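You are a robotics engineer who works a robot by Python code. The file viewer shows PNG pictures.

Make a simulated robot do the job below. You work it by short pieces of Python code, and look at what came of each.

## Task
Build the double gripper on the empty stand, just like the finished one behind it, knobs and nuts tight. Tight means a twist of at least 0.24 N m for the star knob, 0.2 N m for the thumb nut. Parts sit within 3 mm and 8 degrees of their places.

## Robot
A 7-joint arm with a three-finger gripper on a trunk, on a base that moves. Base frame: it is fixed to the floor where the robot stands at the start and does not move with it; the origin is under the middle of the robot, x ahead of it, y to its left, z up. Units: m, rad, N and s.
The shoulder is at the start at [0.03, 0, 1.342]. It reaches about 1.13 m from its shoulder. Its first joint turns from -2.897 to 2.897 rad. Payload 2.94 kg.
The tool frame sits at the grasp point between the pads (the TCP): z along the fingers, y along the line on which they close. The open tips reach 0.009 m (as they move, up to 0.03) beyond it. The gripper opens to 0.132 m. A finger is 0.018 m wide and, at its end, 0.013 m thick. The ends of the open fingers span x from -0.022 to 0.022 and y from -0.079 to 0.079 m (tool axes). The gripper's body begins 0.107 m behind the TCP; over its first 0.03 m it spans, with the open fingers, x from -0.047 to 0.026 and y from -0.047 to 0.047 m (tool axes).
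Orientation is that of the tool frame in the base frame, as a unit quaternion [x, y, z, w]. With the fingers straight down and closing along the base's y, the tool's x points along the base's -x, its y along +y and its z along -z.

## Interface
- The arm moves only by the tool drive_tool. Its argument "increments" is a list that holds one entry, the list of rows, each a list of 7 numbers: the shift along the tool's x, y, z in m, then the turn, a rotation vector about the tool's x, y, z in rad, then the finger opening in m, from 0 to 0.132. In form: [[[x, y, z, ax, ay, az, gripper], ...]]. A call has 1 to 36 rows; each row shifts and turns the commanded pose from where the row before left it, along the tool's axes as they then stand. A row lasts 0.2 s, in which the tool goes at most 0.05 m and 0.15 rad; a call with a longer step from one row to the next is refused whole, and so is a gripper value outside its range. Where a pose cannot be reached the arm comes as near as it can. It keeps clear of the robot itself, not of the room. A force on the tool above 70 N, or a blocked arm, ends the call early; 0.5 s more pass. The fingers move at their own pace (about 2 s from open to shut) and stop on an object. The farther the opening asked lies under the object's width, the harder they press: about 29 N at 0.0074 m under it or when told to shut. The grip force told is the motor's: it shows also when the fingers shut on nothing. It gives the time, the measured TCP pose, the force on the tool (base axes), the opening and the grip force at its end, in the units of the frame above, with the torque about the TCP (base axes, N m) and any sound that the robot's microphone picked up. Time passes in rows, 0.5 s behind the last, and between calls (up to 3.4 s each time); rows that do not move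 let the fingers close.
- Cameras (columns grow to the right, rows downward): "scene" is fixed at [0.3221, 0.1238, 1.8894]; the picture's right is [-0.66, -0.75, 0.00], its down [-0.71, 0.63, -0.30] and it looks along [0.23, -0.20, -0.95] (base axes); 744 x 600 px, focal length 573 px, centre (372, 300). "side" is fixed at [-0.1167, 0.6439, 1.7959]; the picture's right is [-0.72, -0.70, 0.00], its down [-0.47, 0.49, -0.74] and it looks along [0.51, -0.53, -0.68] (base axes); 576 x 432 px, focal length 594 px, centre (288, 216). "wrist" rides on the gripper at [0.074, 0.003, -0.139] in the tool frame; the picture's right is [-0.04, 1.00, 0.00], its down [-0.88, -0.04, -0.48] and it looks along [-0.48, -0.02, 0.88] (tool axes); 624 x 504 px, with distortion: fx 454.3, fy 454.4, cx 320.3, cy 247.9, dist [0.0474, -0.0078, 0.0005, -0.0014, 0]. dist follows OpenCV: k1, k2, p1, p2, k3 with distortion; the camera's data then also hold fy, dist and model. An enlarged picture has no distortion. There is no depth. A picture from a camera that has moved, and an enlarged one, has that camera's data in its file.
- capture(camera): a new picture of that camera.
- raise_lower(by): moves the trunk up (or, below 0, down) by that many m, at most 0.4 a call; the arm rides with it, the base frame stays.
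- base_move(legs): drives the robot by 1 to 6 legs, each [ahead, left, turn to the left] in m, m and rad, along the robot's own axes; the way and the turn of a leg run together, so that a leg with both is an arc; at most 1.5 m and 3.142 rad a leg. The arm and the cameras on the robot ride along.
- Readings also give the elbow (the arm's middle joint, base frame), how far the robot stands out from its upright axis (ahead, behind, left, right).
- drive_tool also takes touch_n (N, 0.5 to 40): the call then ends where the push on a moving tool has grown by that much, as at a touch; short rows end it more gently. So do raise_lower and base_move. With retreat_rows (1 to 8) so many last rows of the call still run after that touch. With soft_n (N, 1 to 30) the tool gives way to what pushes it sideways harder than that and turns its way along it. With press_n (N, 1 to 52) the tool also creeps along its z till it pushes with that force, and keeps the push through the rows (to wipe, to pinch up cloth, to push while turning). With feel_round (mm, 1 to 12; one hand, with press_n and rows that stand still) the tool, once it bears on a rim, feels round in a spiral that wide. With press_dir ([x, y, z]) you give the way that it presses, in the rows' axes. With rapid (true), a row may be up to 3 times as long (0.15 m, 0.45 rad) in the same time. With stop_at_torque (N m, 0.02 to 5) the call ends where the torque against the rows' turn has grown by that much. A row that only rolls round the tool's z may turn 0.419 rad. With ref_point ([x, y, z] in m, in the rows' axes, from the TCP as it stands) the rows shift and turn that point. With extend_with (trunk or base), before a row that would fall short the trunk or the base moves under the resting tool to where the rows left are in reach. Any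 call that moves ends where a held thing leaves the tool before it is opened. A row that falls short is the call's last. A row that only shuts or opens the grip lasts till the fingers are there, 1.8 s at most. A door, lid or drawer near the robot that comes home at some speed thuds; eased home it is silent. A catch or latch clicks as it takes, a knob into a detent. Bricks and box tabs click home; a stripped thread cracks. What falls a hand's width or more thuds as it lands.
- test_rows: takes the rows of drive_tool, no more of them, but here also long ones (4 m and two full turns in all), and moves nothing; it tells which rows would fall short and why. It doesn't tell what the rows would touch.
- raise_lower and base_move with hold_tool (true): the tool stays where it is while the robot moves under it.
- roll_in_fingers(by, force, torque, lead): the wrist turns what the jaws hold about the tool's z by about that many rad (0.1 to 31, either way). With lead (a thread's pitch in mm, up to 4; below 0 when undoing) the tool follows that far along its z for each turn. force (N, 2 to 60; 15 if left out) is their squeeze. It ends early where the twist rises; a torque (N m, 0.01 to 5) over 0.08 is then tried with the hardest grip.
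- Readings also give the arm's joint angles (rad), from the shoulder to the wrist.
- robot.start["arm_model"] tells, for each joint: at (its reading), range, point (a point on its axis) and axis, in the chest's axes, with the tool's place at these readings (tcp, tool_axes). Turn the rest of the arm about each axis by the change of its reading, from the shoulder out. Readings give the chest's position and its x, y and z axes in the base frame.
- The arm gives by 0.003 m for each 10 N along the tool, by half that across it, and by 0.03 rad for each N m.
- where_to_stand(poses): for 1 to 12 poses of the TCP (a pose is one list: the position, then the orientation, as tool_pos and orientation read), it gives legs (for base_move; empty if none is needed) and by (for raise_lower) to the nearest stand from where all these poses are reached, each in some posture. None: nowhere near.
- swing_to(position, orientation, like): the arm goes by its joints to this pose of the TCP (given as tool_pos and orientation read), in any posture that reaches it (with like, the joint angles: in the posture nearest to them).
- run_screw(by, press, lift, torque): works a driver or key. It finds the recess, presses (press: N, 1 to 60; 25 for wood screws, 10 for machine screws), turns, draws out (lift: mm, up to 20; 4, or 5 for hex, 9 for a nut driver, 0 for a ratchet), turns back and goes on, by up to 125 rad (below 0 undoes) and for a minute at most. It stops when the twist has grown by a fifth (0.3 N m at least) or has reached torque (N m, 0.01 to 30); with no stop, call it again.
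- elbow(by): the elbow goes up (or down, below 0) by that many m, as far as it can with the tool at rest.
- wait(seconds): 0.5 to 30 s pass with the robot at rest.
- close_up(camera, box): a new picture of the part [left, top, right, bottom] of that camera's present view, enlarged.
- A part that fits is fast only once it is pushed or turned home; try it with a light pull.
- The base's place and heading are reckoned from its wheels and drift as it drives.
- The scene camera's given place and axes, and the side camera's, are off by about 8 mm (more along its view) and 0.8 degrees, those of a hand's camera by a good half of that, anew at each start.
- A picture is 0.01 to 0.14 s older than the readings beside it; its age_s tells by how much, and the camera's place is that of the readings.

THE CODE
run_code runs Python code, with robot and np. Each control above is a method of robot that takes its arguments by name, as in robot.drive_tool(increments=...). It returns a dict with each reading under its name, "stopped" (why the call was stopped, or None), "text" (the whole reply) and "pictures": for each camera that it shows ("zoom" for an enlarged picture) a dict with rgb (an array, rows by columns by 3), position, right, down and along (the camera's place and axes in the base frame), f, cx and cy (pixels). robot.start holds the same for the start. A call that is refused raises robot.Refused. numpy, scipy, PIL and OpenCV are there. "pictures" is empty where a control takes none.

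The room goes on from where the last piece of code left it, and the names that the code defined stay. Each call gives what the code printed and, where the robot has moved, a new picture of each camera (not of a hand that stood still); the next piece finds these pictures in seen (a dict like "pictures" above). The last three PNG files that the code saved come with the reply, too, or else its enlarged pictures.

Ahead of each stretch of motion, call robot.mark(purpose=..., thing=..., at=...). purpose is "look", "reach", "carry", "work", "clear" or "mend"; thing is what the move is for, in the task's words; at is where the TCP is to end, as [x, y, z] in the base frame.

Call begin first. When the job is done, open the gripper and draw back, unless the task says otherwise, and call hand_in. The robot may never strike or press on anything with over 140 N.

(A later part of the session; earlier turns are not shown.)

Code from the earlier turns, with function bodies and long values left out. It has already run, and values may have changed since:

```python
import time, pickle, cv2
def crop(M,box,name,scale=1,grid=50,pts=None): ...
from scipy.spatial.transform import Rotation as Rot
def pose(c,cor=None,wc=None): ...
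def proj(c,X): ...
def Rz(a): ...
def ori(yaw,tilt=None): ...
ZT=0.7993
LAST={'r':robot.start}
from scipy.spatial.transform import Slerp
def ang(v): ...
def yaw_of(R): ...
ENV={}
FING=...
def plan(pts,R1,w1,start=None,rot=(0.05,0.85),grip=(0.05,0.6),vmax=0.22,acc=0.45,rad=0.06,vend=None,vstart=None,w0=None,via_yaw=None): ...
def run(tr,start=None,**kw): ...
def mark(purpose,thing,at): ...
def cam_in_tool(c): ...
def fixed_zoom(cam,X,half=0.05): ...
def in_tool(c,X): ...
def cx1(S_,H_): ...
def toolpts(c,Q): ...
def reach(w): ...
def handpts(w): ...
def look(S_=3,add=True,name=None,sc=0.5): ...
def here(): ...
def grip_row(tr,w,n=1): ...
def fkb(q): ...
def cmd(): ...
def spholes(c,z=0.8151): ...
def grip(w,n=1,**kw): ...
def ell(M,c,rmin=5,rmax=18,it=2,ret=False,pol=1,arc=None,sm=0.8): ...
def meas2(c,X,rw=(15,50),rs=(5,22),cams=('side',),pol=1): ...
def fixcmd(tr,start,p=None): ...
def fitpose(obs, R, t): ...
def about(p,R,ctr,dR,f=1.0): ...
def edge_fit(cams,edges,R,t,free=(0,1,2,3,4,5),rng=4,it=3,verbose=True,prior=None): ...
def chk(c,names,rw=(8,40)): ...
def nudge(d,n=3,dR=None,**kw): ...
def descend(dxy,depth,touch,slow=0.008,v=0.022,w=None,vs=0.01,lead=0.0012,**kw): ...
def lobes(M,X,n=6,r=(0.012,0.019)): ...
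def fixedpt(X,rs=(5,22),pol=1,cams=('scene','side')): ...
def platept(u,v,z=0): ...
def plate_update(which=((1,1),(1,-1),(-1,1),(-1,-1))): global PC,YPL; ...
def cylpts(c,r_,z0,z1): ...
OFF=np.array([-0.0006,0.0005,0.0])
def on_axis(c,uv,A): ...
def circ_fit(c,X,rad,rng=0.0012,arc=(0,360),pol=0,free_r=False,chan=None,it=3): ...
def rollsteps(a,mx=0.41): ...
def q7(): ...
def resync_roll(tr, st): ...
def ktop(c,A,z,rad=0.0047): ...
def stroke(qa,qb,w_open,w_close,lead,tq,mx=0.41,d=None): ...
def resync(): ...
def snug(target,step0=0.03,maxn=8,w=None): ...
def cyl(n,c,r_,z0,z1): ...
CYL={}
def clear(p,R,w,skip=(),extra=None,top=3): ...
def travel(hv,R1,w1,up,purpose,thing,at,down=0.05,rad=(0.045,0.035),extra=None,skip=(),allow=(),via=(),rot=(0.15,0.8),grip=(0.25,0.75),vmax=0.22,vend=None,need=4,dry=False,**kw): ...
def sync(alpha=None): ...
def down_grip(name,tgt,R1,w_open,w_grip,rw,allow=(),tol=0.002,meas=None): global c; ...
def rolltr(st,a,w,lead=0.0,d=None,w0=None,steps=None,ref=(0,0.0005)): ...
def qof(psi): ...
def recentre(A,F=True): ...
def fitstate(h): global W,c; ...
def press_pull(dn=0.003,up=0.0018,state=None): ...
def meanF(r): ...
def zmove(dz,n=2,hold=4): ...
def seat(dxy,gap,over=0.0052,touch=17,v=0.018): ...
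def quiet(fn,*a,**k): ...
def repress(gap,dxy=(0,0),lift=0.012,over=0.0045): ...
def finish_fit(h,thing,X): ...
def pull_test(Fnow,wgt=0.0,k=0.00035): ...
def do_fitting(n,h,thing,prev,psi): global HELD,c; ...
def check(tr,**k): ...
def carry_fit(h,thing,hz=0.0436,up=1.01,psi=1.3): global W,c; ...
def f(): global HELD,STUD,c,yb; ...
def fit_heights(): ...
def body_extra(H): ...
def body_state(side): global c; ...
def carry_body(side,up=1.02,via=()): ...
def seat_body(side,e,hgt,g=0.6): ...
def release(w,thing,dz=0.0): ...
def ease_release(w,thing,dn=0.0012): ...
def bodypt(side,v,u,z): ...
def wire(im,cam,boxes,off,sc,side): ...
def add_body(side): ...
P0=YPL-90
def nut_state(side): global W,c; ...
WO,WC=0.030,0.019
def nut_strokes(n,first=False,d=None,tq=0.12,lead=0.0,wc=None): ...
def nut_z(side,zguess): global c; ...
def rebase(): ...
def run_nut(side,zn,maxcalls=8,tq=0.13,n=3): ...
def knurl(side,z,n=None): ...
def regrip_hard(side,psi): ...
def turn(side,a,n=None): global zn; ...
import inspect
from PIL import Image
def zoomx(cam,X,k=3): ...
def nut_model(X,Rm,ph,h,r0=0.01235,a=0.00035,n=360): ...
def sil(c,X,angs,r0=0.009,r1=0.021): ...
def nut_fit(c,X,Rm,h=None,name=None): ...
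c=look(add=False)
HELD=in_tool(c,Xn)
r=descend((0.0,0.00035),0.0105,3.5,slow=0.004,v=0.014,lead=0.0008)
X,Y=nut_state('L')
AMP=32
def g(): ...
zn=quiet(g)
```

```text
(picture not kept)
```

```python
TIP=0.0036
zn,stopped=quiet(run_nut,'L',zn,5,0.14,3); print(stopped,LAST['r']['stopped'])
```

```text
t 475.3 F [2.5, -4.0, 0.4] T [-0.02, -0.12, 0.01] w 0.0249 gf 16.8 stop None
   seen gap 3.49 miss [-0.05 -0.07] ok 0.83 r 3.65 tips over jaw 2.9 nut in tool [0.001  0.0008 0.0219] yaw -29.4
t 485.8 F [2.7, -2.1, 0.0] T [0.01, -0.13, 0.01] w 0.0249 gf 16.7 stop None
   seen gap 3.02 miss [-0.03 -0.05] ok 0.83 r 3.65 tips over jaw 4.0 nut in tool [0.0006 0.0009 0.0235] yaw -30.4
t 495.6 F [1.8, -2.9, -0.1] T [-0.19, 0.03, 0.02] w 0.0249 gf 17.1 stop None
   seen gap 2.55 miss [-0.04 -0.06] ok 0.83 r 3.63 tips over jaw 3.8 nut in tool [-0.0001  0.0008  0.0238] yaw -28.8
t 507.0 F [3.3, -2.4, 1.6] T [-0.01, -0.03, 0.03] w 0.0249 gf 17.1 stop None
   seen gap 1.97 miss [-0.05 -0.07] ok 0.82 r 3.64 tips over jaw 4.2 nut in tool [0.0005 0.0008 0.0248] yaw -30.3
t 517.6 F [0.6, -3.6, -0.1] T [-0.04, -0.06, 0.04] w 0.0249 gf 16.7 stop None
   seen gap 1.53 miss [-0.04 -0.06] ok 0.81 r 3.64 tips over jaw 3.3 nut in tool [0.0003 0.0008 0.0243] yaw -28.9
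False None
at 518 s; pictures: scene, wrist, side, none.png
```

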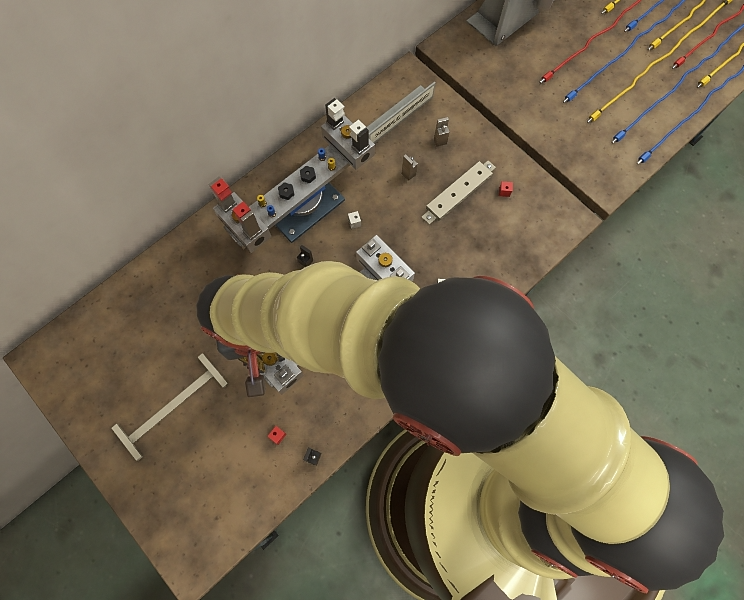

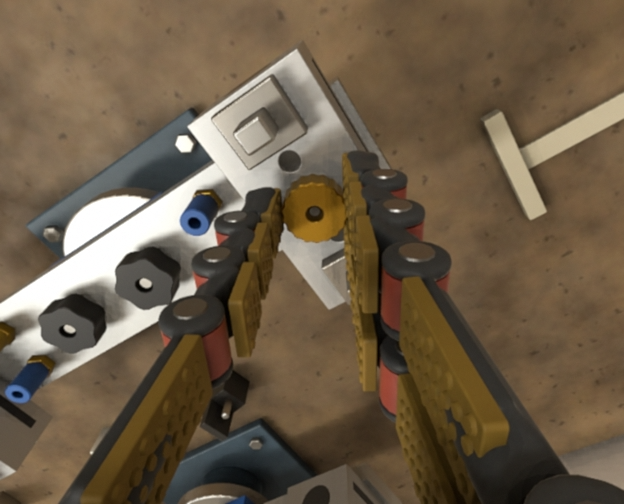

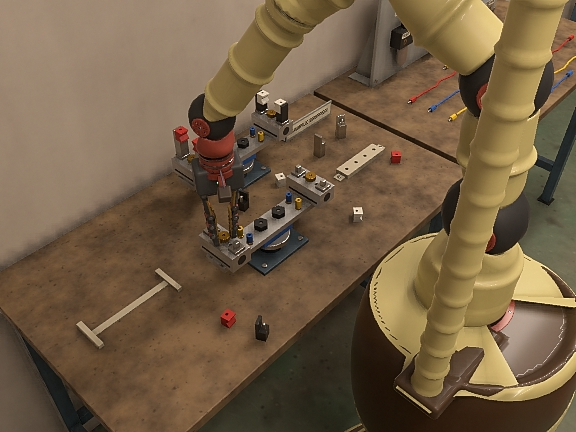

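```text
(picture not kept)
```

```python
zn,stopped=quiet(run_nut,'L',zn,2,0.14,2); print(stopped,LAST['r']['stopped'])
```

```text
t 524.6 F [1.8, 0.9, 0.9] T [0.03, -0.02, 0.04] w 0.0249 gf 16.8 stop None
   seen gap 1.12 miss [-0.04 -0.06] ok 0.81 r 3.62 tips over jaw 3.4 nut in tool [-0.      0.0007  0.0248] yaw -30.1
t 530.9 F [0.3, 2.3, -0.2] T [0.01, 0.0, 0.05] w 0.0249 gf 15.9 stop None
   seen gap 0.89 miss [-0.06 -0.07] ok 0.82 r 3.62 tips over jaw 3.2 nut in tool [-0.0003  0.      0.0248] yaw -30.4
False None
at 531 s; pictures: scene, wrist, side, none.png
```

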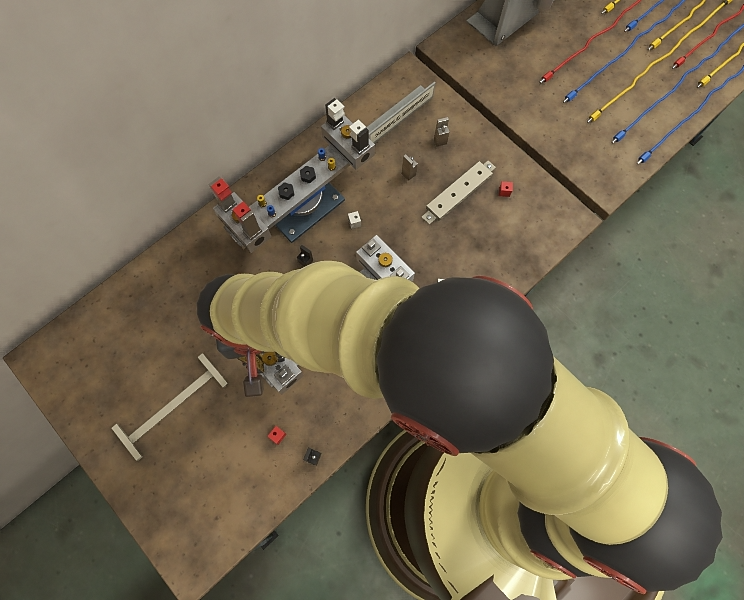

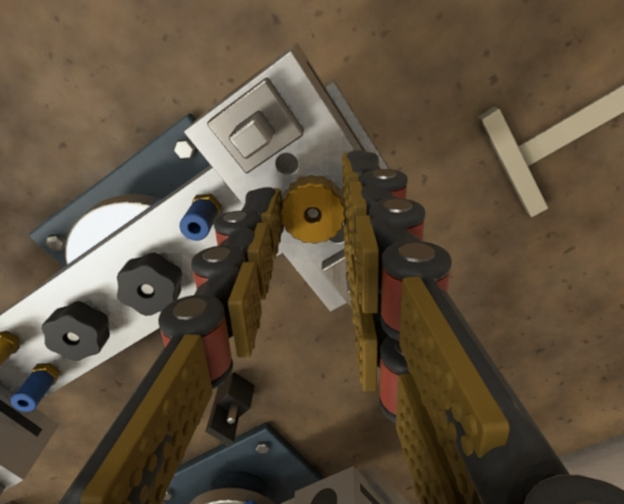

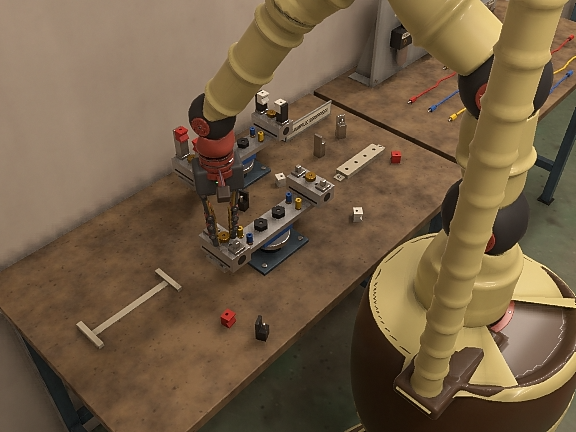

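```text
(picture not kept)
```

```python
def hard_stroke(side,tq=0.17):
    global zn
    st=cmd(); tr=[(st[0],st[1],WO)]+rolltr(st,np.radians(yaw_of(st[1])-(P0+AMP)),WO,ref=(0,0.0003)); s=tr[-1][:2]
    a=np.radians(2*AMP); tr+=[(s[0],s[1],0.012)]+rolltr(s,a,0.012,ref=(0,0.0003),steps=[a/9]*9); tr+=[tr[-1]]
    r=run(tr,start=st,stop_at_torque=tq); LAST['tr']=(tr,st); zn=nut_z(side,zn-0.0001); k=knurl(side,zn,18); print('   seen knurl %.1f q %.2f twist %.2f'%(k[1],k[2],r['wrist_torque'][2])); return r
def g():
    for i in range(4):
        r=hard_stroke('L')
        if r['stopped'] or r['wrist_torque'][2]>0.14: break
quiet(g); print(LAST['r']['text'])
```

```text
t 535.9 F [-3.9, 0.6, 0.4] T [0.06, 0.03, 0.02] w 0.0249 gf 29.4 stop None
   seen gap 0.72 miss [-0.06 -0.08] ok 0.81 r 3.62 tips over jaw 3.4 nut in tool [-0.      0.0008  0.0252] yaw -30.3
   seen knurl 6.4 q 0.73 twist 0.02
t 542.2 F [-1.8, -1.3, 0.6] T [0.03, 0.0, -0.09] w 0.0244 gf 28.6 stop stopped in row 15: the torque grew by the amount
   seen gap 0.64 miss [-0.02 -0.03] ok 0.78 r 3.62 tips over jaw 2.8 nut in tool [0.0009 0.0006 0.0247] yaw -26.2
   seen knurl 8.8 q 0.73 twist -0.09
t: 542.2
tool_pos: [0.5906, 0.1106, 0.9585]
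orientation: [0.227, 0.974, -0.002, 0.001]
wrist_force: [-1.8, -1.3, 0.6]
wrist_torque: [0.03, 0.0, -0.09]
gripper_width: 0.0244
gripper_force: 28.6
joint angles: [-0.323, 0.112, 0.649, 1.775, -0.005, 0.6, 0.782]
elbow: [0.3316, 0.0256, 1.5462]
joints allow a turn about the tool's z of: [2.094, -3.665]
trunk travel left (down, up): [-0.254, 0.286]
robot x, y, heading: [0.1023, -0.0396, -0.004]
stands out: [0.551, 0.299, 0.274, 0.27]
chest position: [0.1058, -0.0385, 1.1897]
chest axes: [[1.0, -0.0027, -0.0037], [0.0027, 1.0, -0.0018], [0.0038, 0.0018, 1.0]]
stopped in row 15: the torque grew by the amount asked; the commanded pose is now the measured one
at 542 s; pictures: scene, wrist, side, none.png
```

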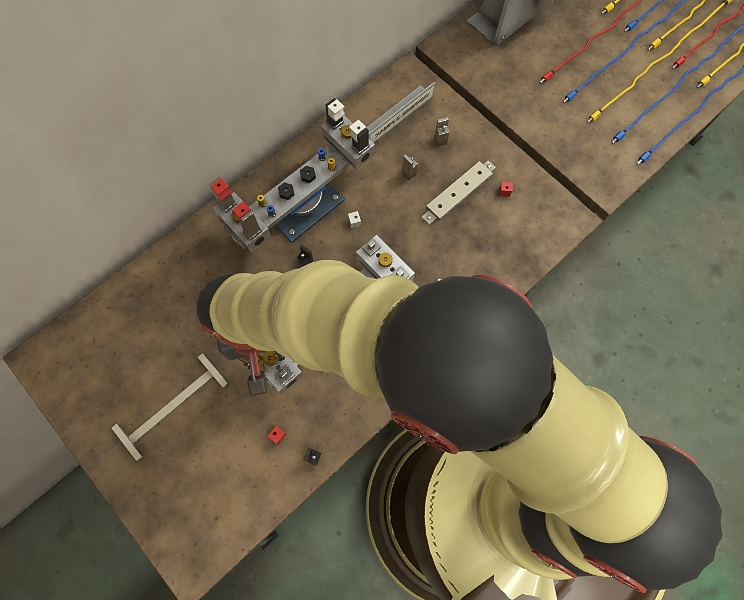

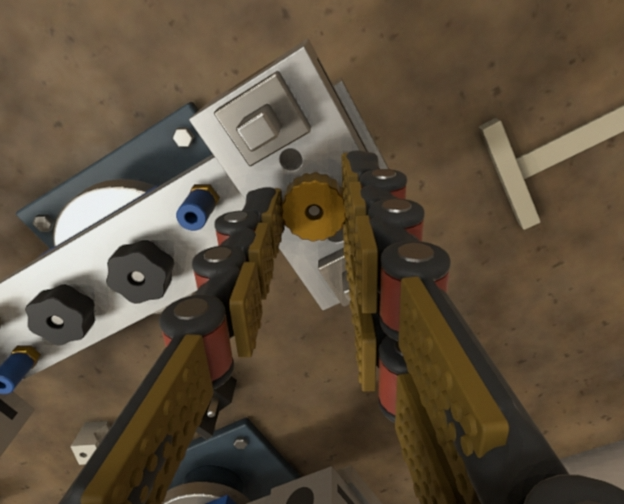

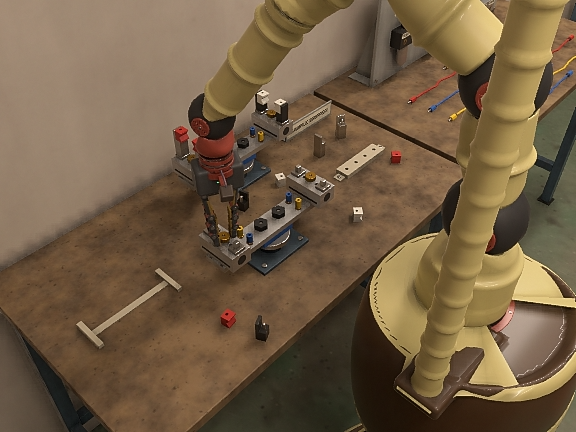

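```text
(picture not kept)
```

```python
def g():
    global zn
    p,R=here(); d=STUD['L']-(p+R@[0,0.0003,0]); d[2]=0.0003; rebase(); st=cmd()
    tr=[(st[0],st[1],WO)]+rolltr(st,np.radians(yaw_of(st[1])-(P0+16)),WO,d=d*0.8,ref=(0,0.0003)); s=tr[-1][:2]
    tr+=[(s[0],s[1],0.012)]+rolltr(s,0.24,0.012,steps=[0.06]*4,ref=(0,0.0003)); tr+=[tr[-1]]*2
    r=run(tr,start=st); zn=nut_z('L',zn); k=knurl('L',zn,18); print('   seen knurl %.1f q %.2f twist %.2f'%(k[1],k[2],r['wrist_torque'][2]))
quiet(g)
```

```text
t 545.9 F [0.0, -4.2, 0.2] T [-0.07, -0.02, 0.2] w 0.0248 gf 28.9 stop None
   seen gap 0.59 miss [-0.   -0.07] ok 0.72 r 3.62 tips over jaw 2.8 nut in tool [0.0007 0.0008 0.0248] yaw 4.1
   seen knurl 1.4 q 0.75 twist 0.20
at 546 s; pictures: scene, wrist, side, none.png
```

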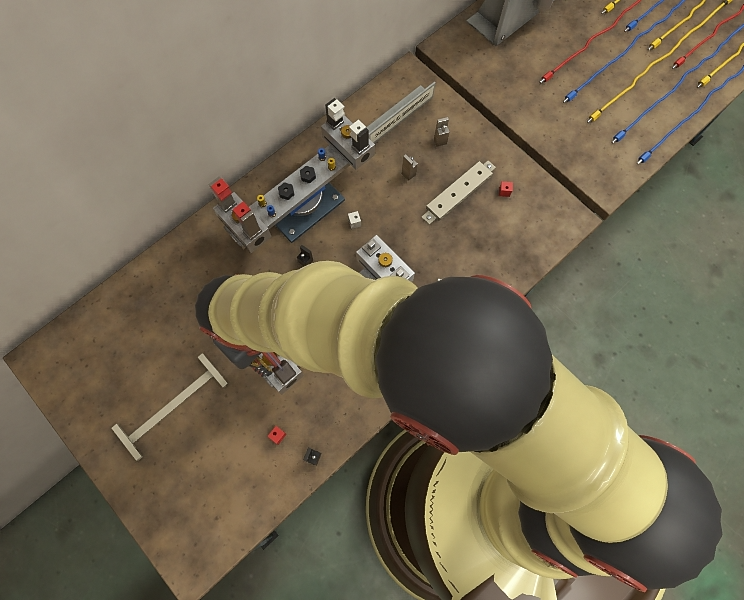

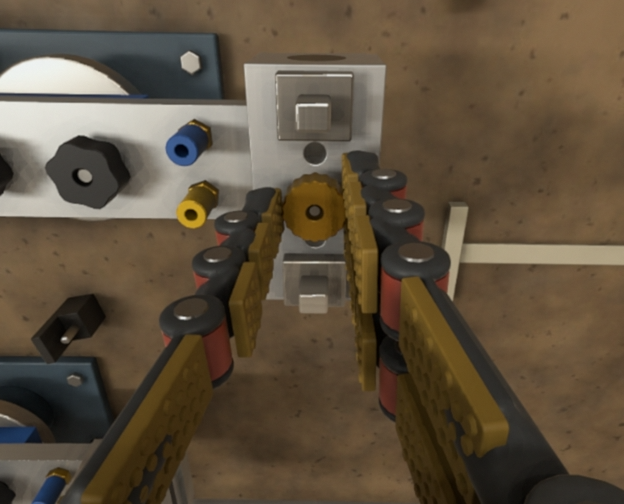

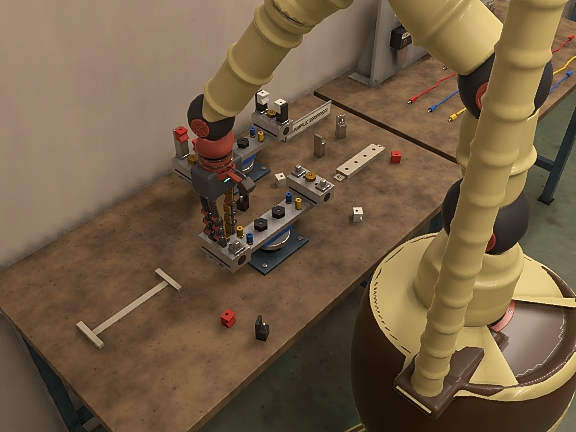

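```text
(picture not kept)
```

```python
T_=quiet(turn,'L',0.17)
```

```text
t 547.0 F [-2.5, -1.6, -0.3] T [-0.08, 0.04, 0.18] w 0.0244 gf 29.1 stop None
   seen gap 0.54 miss [-0.02 -0.09] ok 0.74 r 3.62 tips over jaw 2.8 nut in tool [0.0002 0.0008 0.0248] yaw -5.9
   seen knurl 0.7 q 0.77 hand -5.9 twist 0.18
at 547 s; pictures: scene, wrist, side, none.png
```

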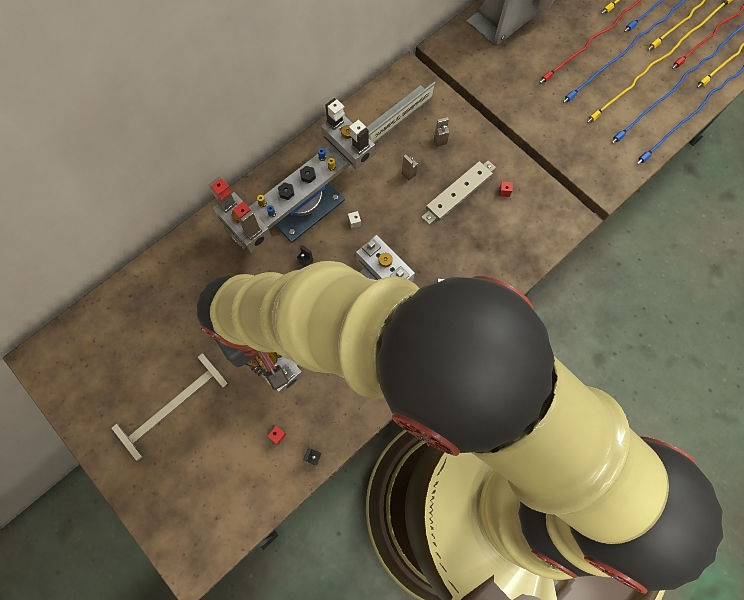

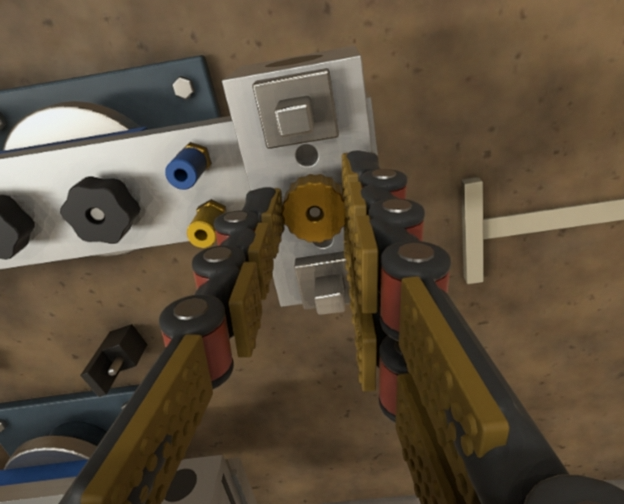

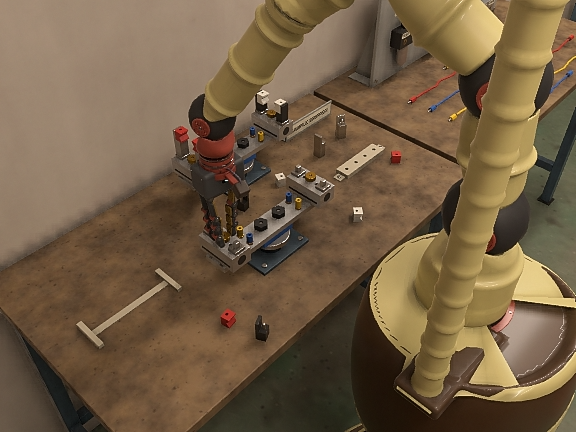

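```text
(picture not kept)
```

```python
T_=quiet(turn,'L',0.18)
```

```text
t 548.2 F [-3.4, -2.1, 0.4] T [0.01, 0.03, 0.21] w 0.0244 gf 28.5 stop None
   seen gap 0.59 miss [-0.01 -0.03] ok 0.78 r 3.62 tips over jaw 2.9 nut in tool [-0.0004  0.0005  0.0248] yaw -16.1
   seen knurl 0.6 q 0.74 hand -16.1 twist 0.21
at 548 s; pictures: scene, wrist, side, none.png
```

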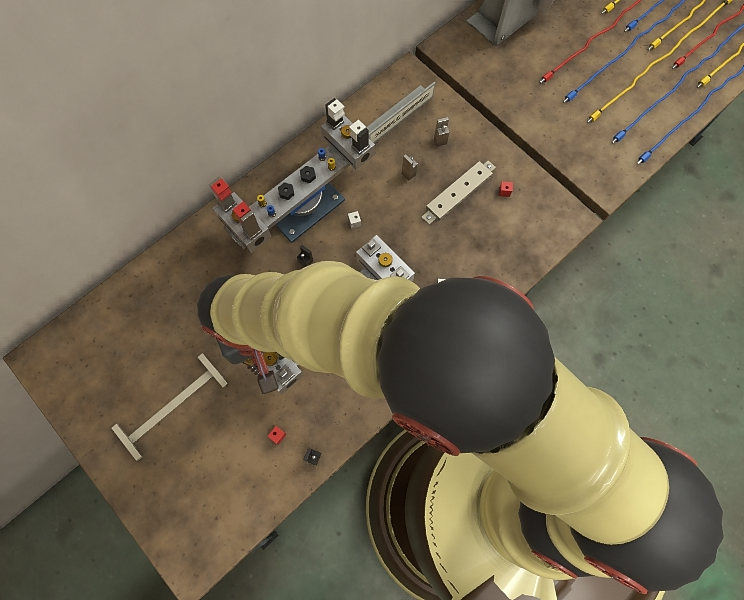

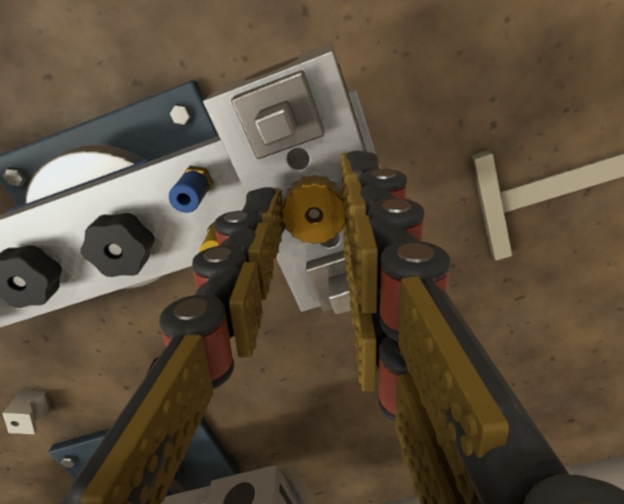

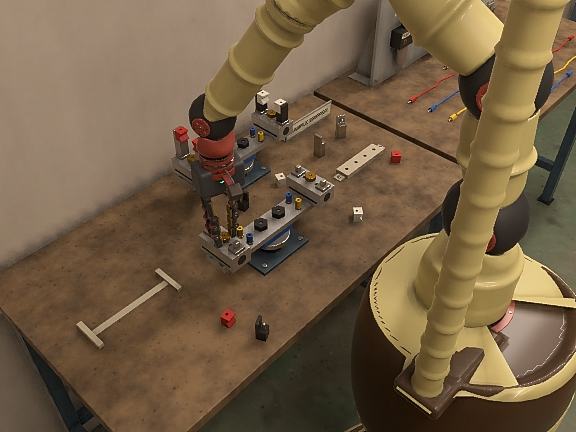

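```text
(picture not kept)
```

```python
T_=quiet(turn,'L',0.13)
```

```text
t 549.0 F [-4.6, 2.7, -0.3] T [0.09, 0.1, 0.21] w 0.0244 gf 29.0 stop None
   seen gap 0.58 miss [-0.02 -0.03] ok 0.81 r 3.62 tips over jaw 2.9 nut in tool [-0.0008  0.0001  0.0248] yaw -23.4
   seen knurl 0.3 q 0.74 hand -23.4 twist 0.21
at 549 s; pictures: scene, wrist, side, none.png
```

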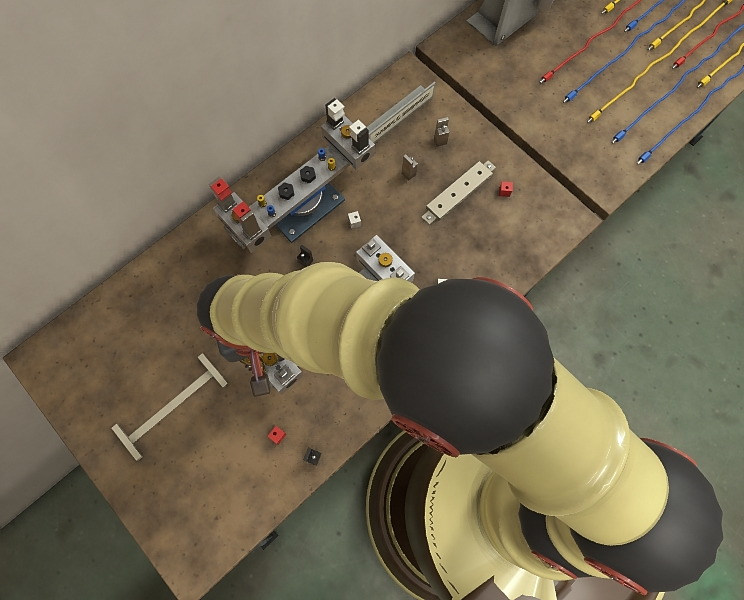

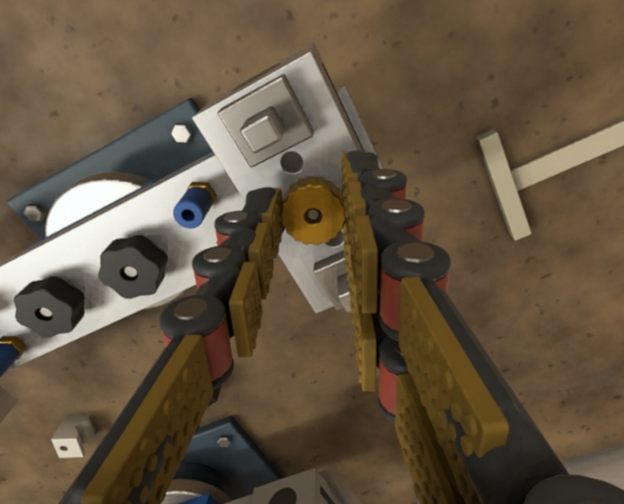

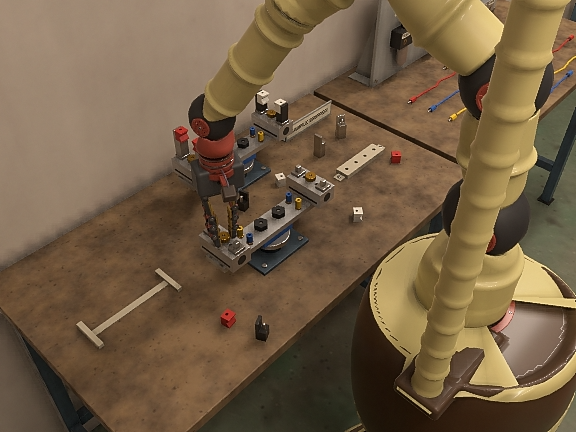

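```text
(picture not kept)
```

```python
T_=quiet(turn,'L',0.14)
```

```text
t 550.0 F [-2.6, 1.0, -0.4] T [0.1, 0.11, 0.32] w 0.0244 gf 29.0 stop None
   seen gap 0.54 miss [-0.07 -0.1 ] ok 0.81 r 3.62 tips over jaw 2.9 nut in tool [-0.0008  0.      0.0248] yaw -31.3
   seen knurl -6.2 q 0.75 hand -31.3 twist 0.32
at 550 s; pictures: scene, wrist, side, none.png
```

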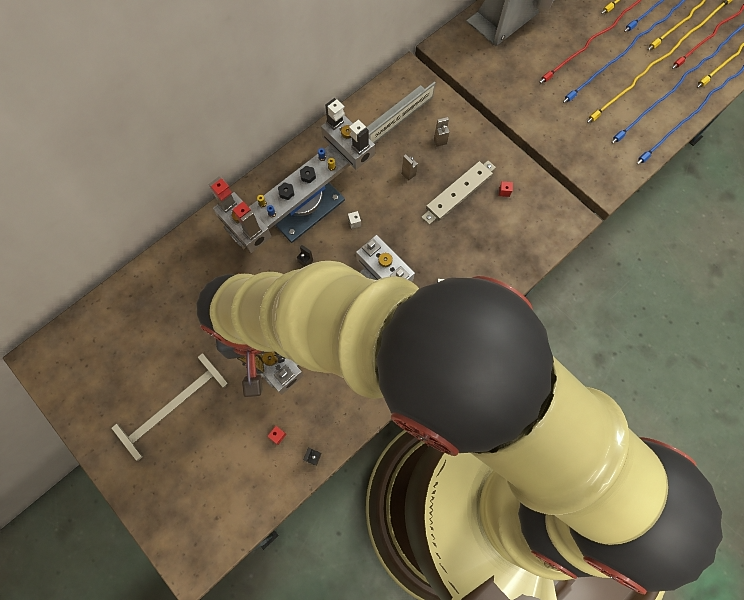

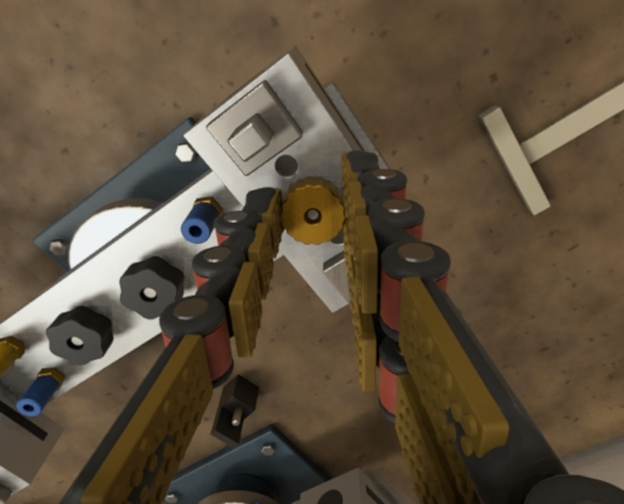

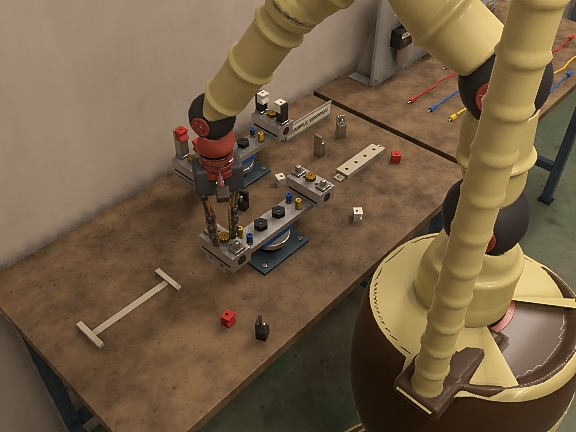

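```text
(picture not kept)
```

```python
CYL['nutL']=(np.array([*STUD['L'][:2],0.935]),0.0128,0.9187,0.9352); CYL.pop('studL',None)
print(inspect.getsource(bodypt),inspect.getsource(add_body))
def rect(cn,yaw,sx,sy,z):
    R=Rz(np.radians(yaw)); return np.array([[*(np.array([*cn[:2],0])+R@[a*sx/2,b*sy/2,0])[:2],z] for a,b in((1,1),(1,-1),(-1,-1),(-1,1))])
def draw(cc,polys,X,half,sc,name=None):
    u=proj(cc,X); x0,y0=max(int(u[0]-half),0),max(int(u[1]-half),0); im=crop(cc,[x0,y0,x0+2*half,y0+2*half],None,sc,0)
    for P in polys:
        U=(proj(cc,P)-[x0,y0])*sc-0.5
        for a in U: cv2.drawMarker(im,(int(round(a[0])),int(round(a[1]))),(0,255,0),cv2.MARKER_CROSS,9,1)
    S=int(2*half*sc); o=np.zeros((S,S,3),np.uint8); o[:im.shape[0],:im.shape[1]]=im[:S,:S]
    if name: Image.fromarray(o).save(name+'.png')
    return o
PEG={k:ENV['peg'+k][0]*[1,1,0]+[0,0,0.9425] for k in('Lf','Lb','Rf','Rb')}
pol=lambda k:[rect(PEG[k],P0,0.0095,0.0115,0.9425),rect(PEG[k],P0,0.0237,0.0265,0.9273)]
draw(c,pol('Lf'),PEG['Lf']-[0,0,0.007],100,4.5,'a')
ims=[]
for k in('Lf','Rf','Rb'):
    z=fixed_zoom('side',PEG[k]); ims.append(draw(z,pol(k),PEG[k]-[0,0,0.007],62,4))
Image.fromarray(np.hstack(ims)).save('b.png')
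```

```text
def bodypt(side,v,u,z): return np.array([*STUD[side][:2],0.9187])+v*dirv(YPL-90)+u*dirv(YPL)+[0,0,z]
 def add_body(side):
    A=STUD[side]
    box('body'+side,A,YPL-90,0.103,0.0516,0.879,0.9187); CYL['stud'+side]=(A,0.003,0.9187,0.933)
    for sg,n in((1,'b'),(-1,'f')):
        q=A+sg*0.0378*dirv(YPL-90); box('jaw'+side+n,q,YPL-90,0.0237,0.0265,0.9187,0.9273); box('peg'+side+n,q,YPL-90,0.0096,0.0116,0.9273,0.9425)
at 550 s; pictures: a.png, b.png
```

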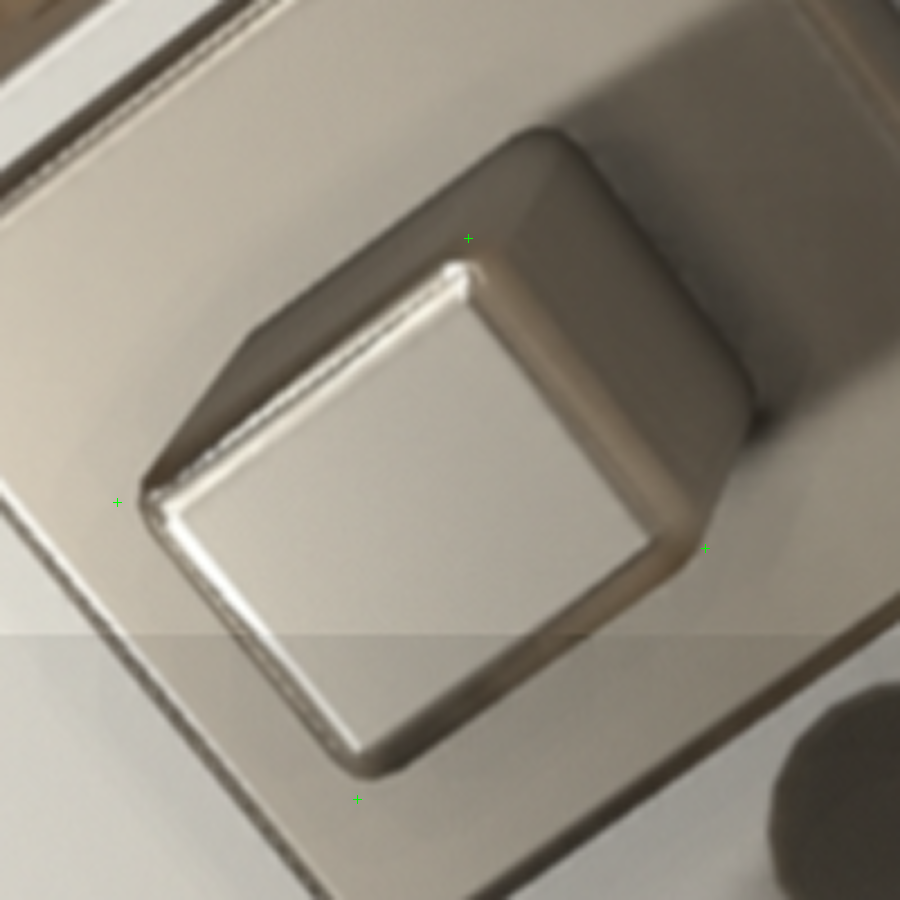

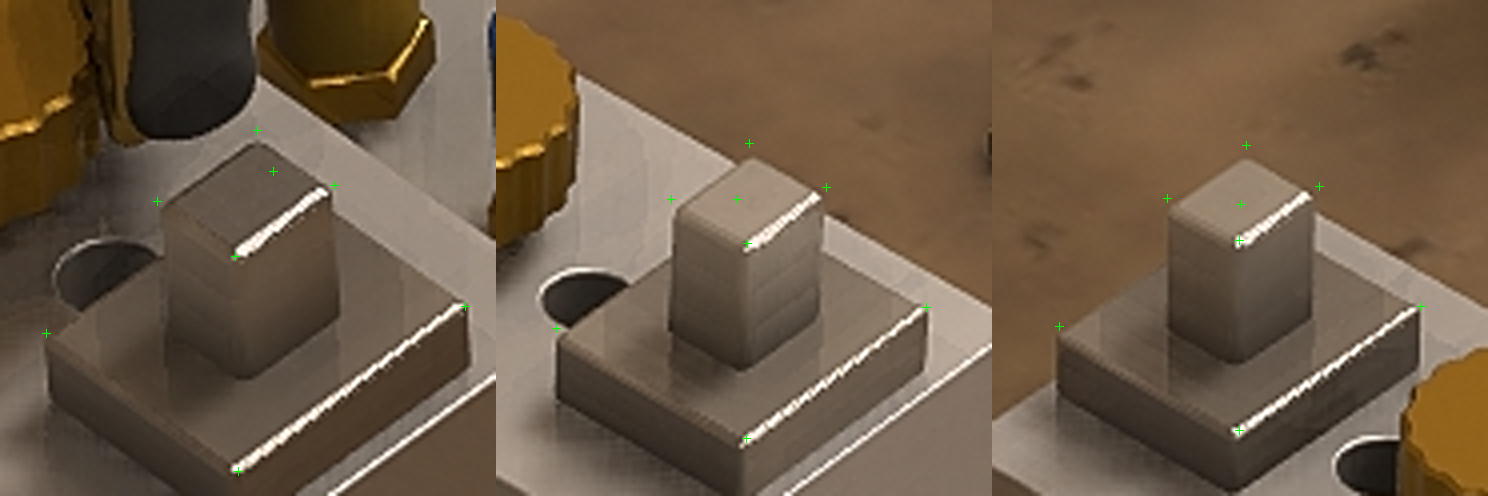

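```python
print(FING)
FD={'steel':(0.0697,0.045,0.0612),'black':(0.0497,0.025,0.0422)}
def fdim(n): return FD[n[:5]]
def fing_tgt(n,psi,ctr=None):
    H,Hb,Hp=fdim(n); ctr=ENV[n][0] if ctr is None else ctr
    return np.array([ctr[0],ctr[1],ZT+(0.011 if H<0.06 else 0.024)+0.0296]),ori(psi)
n='blackB'; tg,R1=fing_tgt(n,28.2); hv=np.array([tg[0],tg[1],ZT+fdim(n)[0]+0.010+0.0296])-OFF
st=cmd(); tr=plan([np.array([st[0][0],st[0][1],1.005]),hv+[0.012,-0.003,0.085],hv],R1,0.040,start=st,rad=[0.025,0.06],rot=(0.14,0.8),grip=(0.2,0.6),w0=0.030,vstart=(0.015,0.08))
check(tr,skip=('nutL',),need=2)
quiet(release,0.030,'left thumb nut'); mark('reach','black finger',tg); r=run(tr,start=cmd())
c=look(add=False)
def fing_poly(n,ctr,f,z0=ZT,Rm=None):
    H,Hb,Hp=fdim(n); Rm=Rz(np.radians(f)) if Rm is None else Rm; o=np.array([ctr[0],ctr[1],z0]); w=0.01175
    P=np.array([[-.0105,w,H],[-.0105,-w,H],[-.0045,w,H],[-.0045,-w,H],[.0105,w,Hb],[.0105,-w,Hb],[-.0045,w,Hb],[-.0045,-w,Hb],[.0039,0,Hp],[.0105,w,0],[.0105,-w,0],[-.0105,w,0],[-.0105,-w,0]])
    return o+P@Rm.T
draw(c,[fing_poly(n,ENV[n][0],208.2)],ENV[n][0],160,3,'a');
```

```text
{'steelA': (array([ 0.7644, -0.481 ,  0.8568]), np.float64(154.60312266888513), 0.869), 'steelB': (array([ 0.7489, -0.372 ,  0.8281]), np.float64(-90.19193804458979), 0.869), 'blackA': (array([ 0.7373, -0.0741,  0.8181]), np.float64(103.42312965360011), 0.849), 'blackB': (array([0.4234, 0.1613, 0.837 ]), np.float64(208.22803385754548), 0.849)}
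rows 14 clear [(1.4, 'pegLb', 0), (11.3, 'jawLb', 0), (12.2, 'blackB', 13), (13.0, 'jawLf', 0), (16.4, 'pegLf', 1)]
Traceback (most recent call last):
  File "code138", line 10, in <module>
    check(tr,skip=('nutL',),need=2)
    ~~~~~^^^^^^^^^^^^^^^^^^^^^^^^^^
  File "code83", line 5, in check
    return _check([(p,R,max(w,wm)) for p,R,w in tr],**k)
  File "code55", line 10, in check
    assert all(d>=need or n in allow for d,n,i in L_),'too close'
           ~~~^^^^^^^^^^^^^^^^^^^^^^^^^^^^^^^^^^^^^^^
AssertionError: too close
at 550 s; pictures: none, as the robot has not moved
```

```python
st=cmd(); tr=plan([np.array([st[0][0],st[0][1],1.005]),hv+[0.012,-0.003,0.085],hv],R1,0.040,start=st,rad=[0.025,0.06],rot=(-0.06,0.8),grip=(0.2,0.6),w0=0.0288,vstart=(0.015,0.08))
print(clear(*here(),0.0288,skip=('nutL',)))
check(tr,skip=('nutL',),need=2)
quiet(release,0.0288,'left thumb nut'); mark('reach','black finger',tg); r=run(tr,start=cmd())
c=look(add=False)
def fing_poly(n,ctr,f,z0=ZT,Rm=None):
    H,Hb,Hp=fdim(n); Rm=Rz(np.radians(f)) if Rm is None else Rm; o=np.array([ctr[0],ctr[1],z0]); w=0.01175
    P=np.array([[-.0105,w,H],[-.0105,-w,H],[-.0045,w,H],[-.0045,-w,H],[.0105,w,Hb],[.0105,-w,Hb],[-.0045,w,Hb],[-.0045,-w,Hb],[.0039,0,Hp],[.0105,w,0],[.0105,-w,0],[-.0105,w,0],[-.0105,-w,0]])
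    return o+P@Rm.T
draw(c,[fing_poly(n,ENV[n][0],208.2)],ENV[n][0],160,3,'a');
```

```text
[(2.8, 'jawLb'), (3.5, 'pegLb'), (5.9, 'jawLf')]
rows 13 clear [(2.2, 'pegLb', 0), (10.9, 'jawLb', 0), (12.2, 'blackB', 12), (13.2, 'jawLf', 0), (18.3, 'pegLf', 1)]
t 551.7 F [0.0, 0.7, 1.0] T [0.02, -0.03, -0.02] w 0.0289 gf 0.1 stop None
t 554.9 p [0.4262 0.1639 0.887 ] yaw 28.24 zaxis [-0.0015 -0.0024 -1.    ] F [0.3, 0.0, 0.0] T [0.01, 0.01, 0.02] w 0.0396 gf 0.2 stop None
    ["joints allow a turn about the tool's z of: [2.793, -3.142]"]
   map p [0.425  0.1608 0.8886] yaw 28.23 err mm [0.9 0.  0. ] rot err mrad [-2.   1.4  0.6] q [-0.613, -0.009, 0.822, 2.018, -0.007, 0.305, 0.122] chest z 1.1885
locate n 47 rms px 0.40 dt mm [ 0.27 -0.1   0.25] drot mrad [0.6 0.5 0.7] sig [0.06 0.08 0.07 0.23 0.28 0.13]
   cam tcp [0.4244 0.1619 0.8877] yaw 28.40 z [ 0.002  -0.0017 -1.    ] read-cam mm [ 0.6 -1.   0.9]
at 555 s; pictures: scene, wrist, side, none.png, a.png
```

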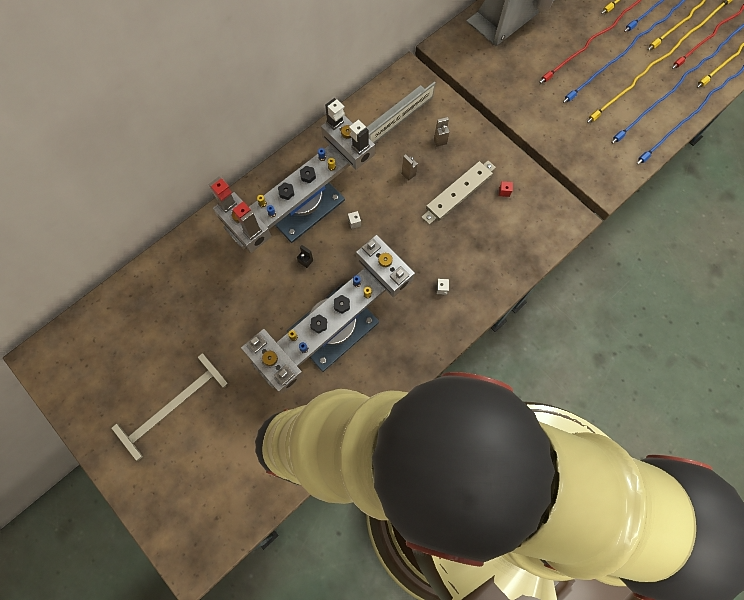

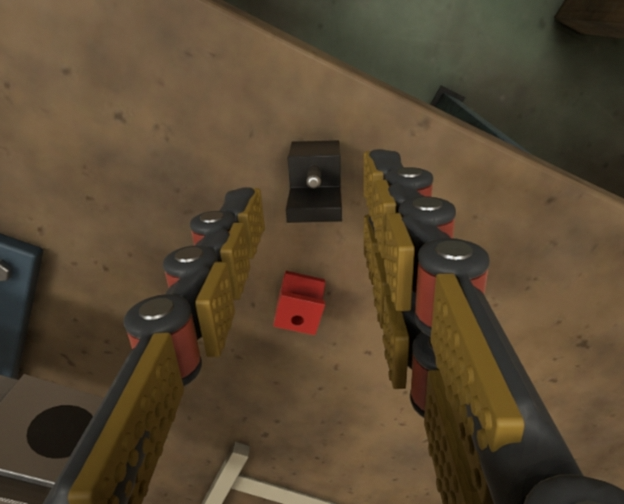

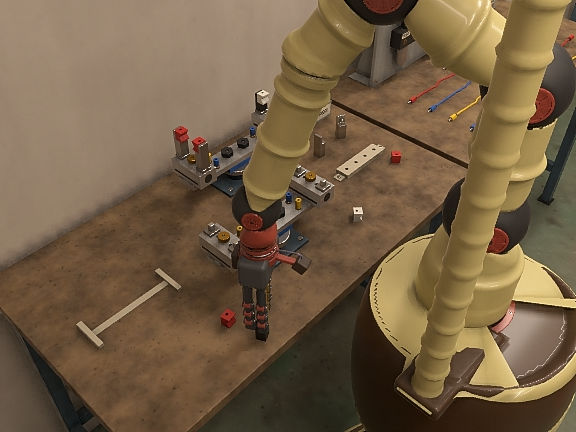

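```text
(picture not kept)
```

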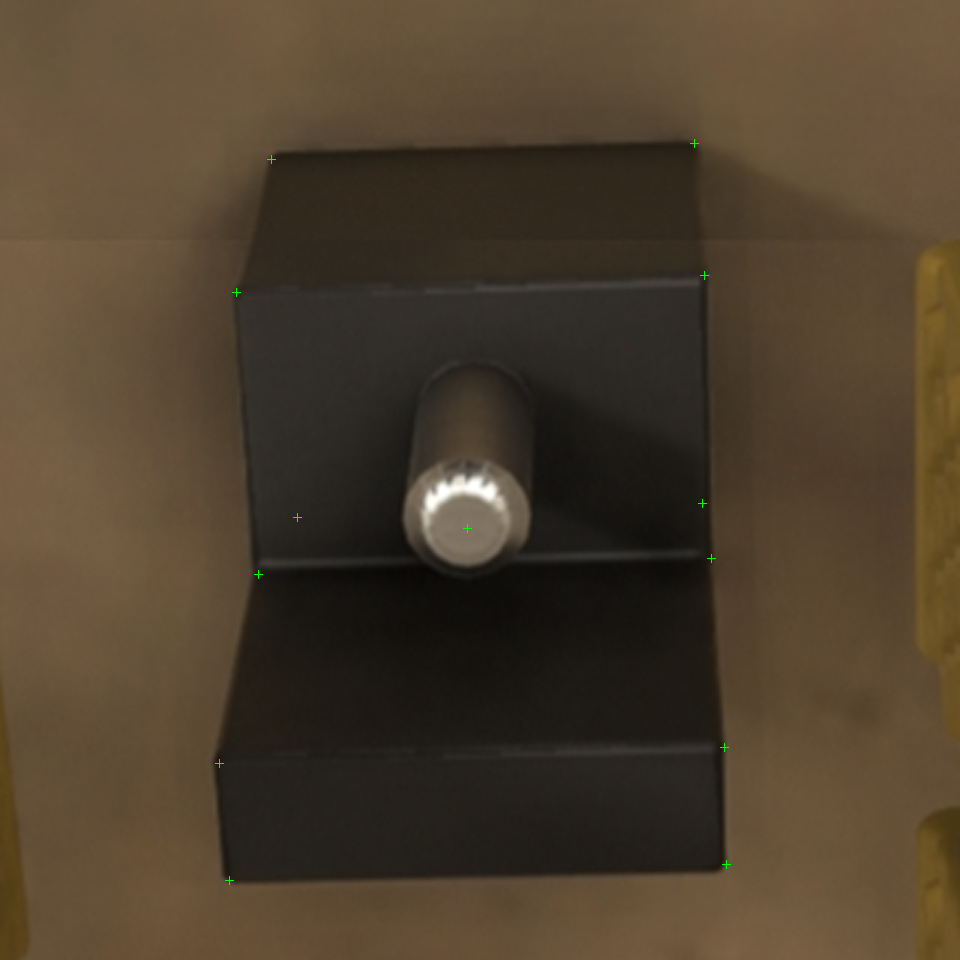

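```python
def fing_edges(n,side):
    H,Hb,Hp=fdim(n); w=0.01175; a,b,d=-.0105,-.0045,.0105
    E=[((a,w,H),(a,-w,H)),((a,w,H),(b,w,H)),((a,-w,H),(b,-w,H))]
    if side=='pin': E+=[((d,w,0),(d,-w,0)),((b,w,Hb),(d,w,Hb)),((b,-w,Hb),(d,-w,Hb)),((b,w,Hb),(b,w,H)),((b,-w,Hb),(b,-w,H))]
    else: E=E[1:]+[((a,w,0),(a,-w,0)),((b,w,H),(b,-w,H)),((a,w,0),(a,w,H)),((a,-w,0),(a,-w,H))]
    return E
def fing_fit(c,n,t,Rm,free=(0,1,5),rng=1.2,name=None):
    side='pin' if (pose(c)[1]-t)@Rm[:,0]>0 else 'wall'
    Rr,tt=edge_fit([c],[fing_edges(n,side)],Rm,np.array(t,float),free=free,rng=rng)
    if name: draw(c,[fing_poly(n,tt,0,tt[2],Rr)],tt+Rr[:,2]*fdim(n)[0]*0.55,170,2.8,name)
    return Rr,tt
def pick_fing(n,psi_off):
    global c,HT,HR
    t0=np.array([*ENV[n][0][:2],ZT]); Rf,tf=fing_fit(c,n,t0,ENV[n][1]); psi=(ang(Rf[:,0])+psi_off+180)%360-180
    tg,R1=fing_tgt(n,psi,tf); sync(); st=cmd(); t2=tg-OFF; h=st[0][2]-t2[2]
    tr=plan([t2+[0,0,h*0.7],t2],R1,0.036,start=st,vmax=0.07,acc=0.25,grip=(0,0.4),rot=(0,0.35),rad=h*0.15); check([(p+OFF,R,w) for p,R,w in tr],allow=('table',),test=False,need=2)
    run(tr,start=st); c=look(add=False); Rf,tf2=fing_fit(c,n,tf,Rf); e=in_tool(c,tf2); print('   seen in tool',e,'moved',((tf2-tf)*1000).round(2)); assert np.hypot(*e[:2])<0.0025
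    r=grip(0.012); c=look(add=False); p,R=here(); t1=tf2+R[:,1]*(0.0002-in_tool(c,tf2)[1])
    Rf,tf=fing_fit(c,n,t1,Rf,name='a'); HT=in_tool(c,tf); HR=R.T@Rf; print('   seen held',HT,'part x in tool',HR[:,0],'z',HR[:,2])
quiet(pick_fing,'blackB',180); print([l for l in LAST['out'].split('\n') if 'edgefit' in l])
```

```text
rows 6 clear [(6.0, 'blackB', 3), (10.6, 'table', 5), (50.4, 'rp2', 5)]
t 556.5 F [-0.6, 0.1, 0.8] T [0.04, -0.02, 0.0] w 0.0366 gf 0.1 stop None
   seen in tool [0.     0.0003 0.0401] moved [ 0.09 -0.01  0.  ]
t 557.7 F [-0.4, 0.3, -0.7] T [0.0, 0.03, 0.0] w 0.0239 gf 29.0 stop None
   seen held [-0.0001  0.      0.0399] part x in tool [1.     0.0034 0.0001] z [ 0.0001 -0.0019 -1.    ]
['   edgefit [0.4233 0.1612 0.7993] yaw -152.81 up [0. 0. 1.] inl 0.66', '   edgefit [0.4234 0.1612 0.7993] yaw -152.63 up [0. 0. 1.] inl 0.55', '   edgefit [0.4235 0.161  0.7993] yaw -153.08 up [0. 0. 1.] inl 0.47']
at 558 s; pictures: scene, wrist, side, none.png, a.png
```

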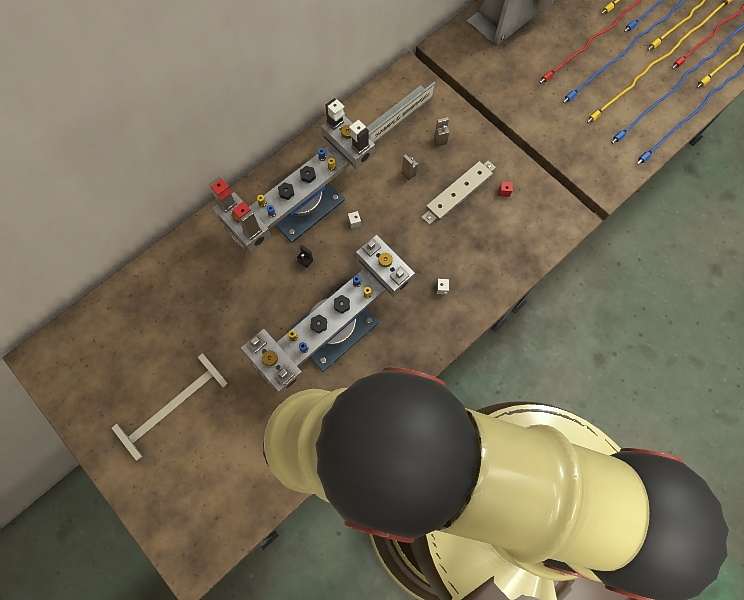

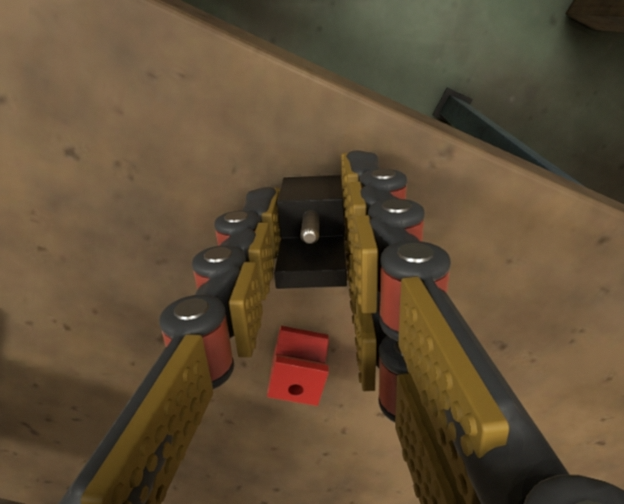

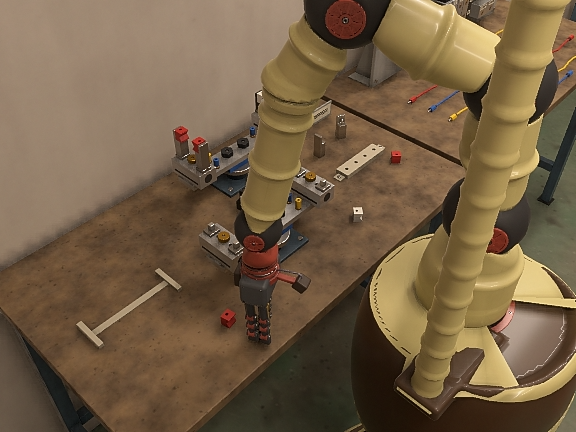

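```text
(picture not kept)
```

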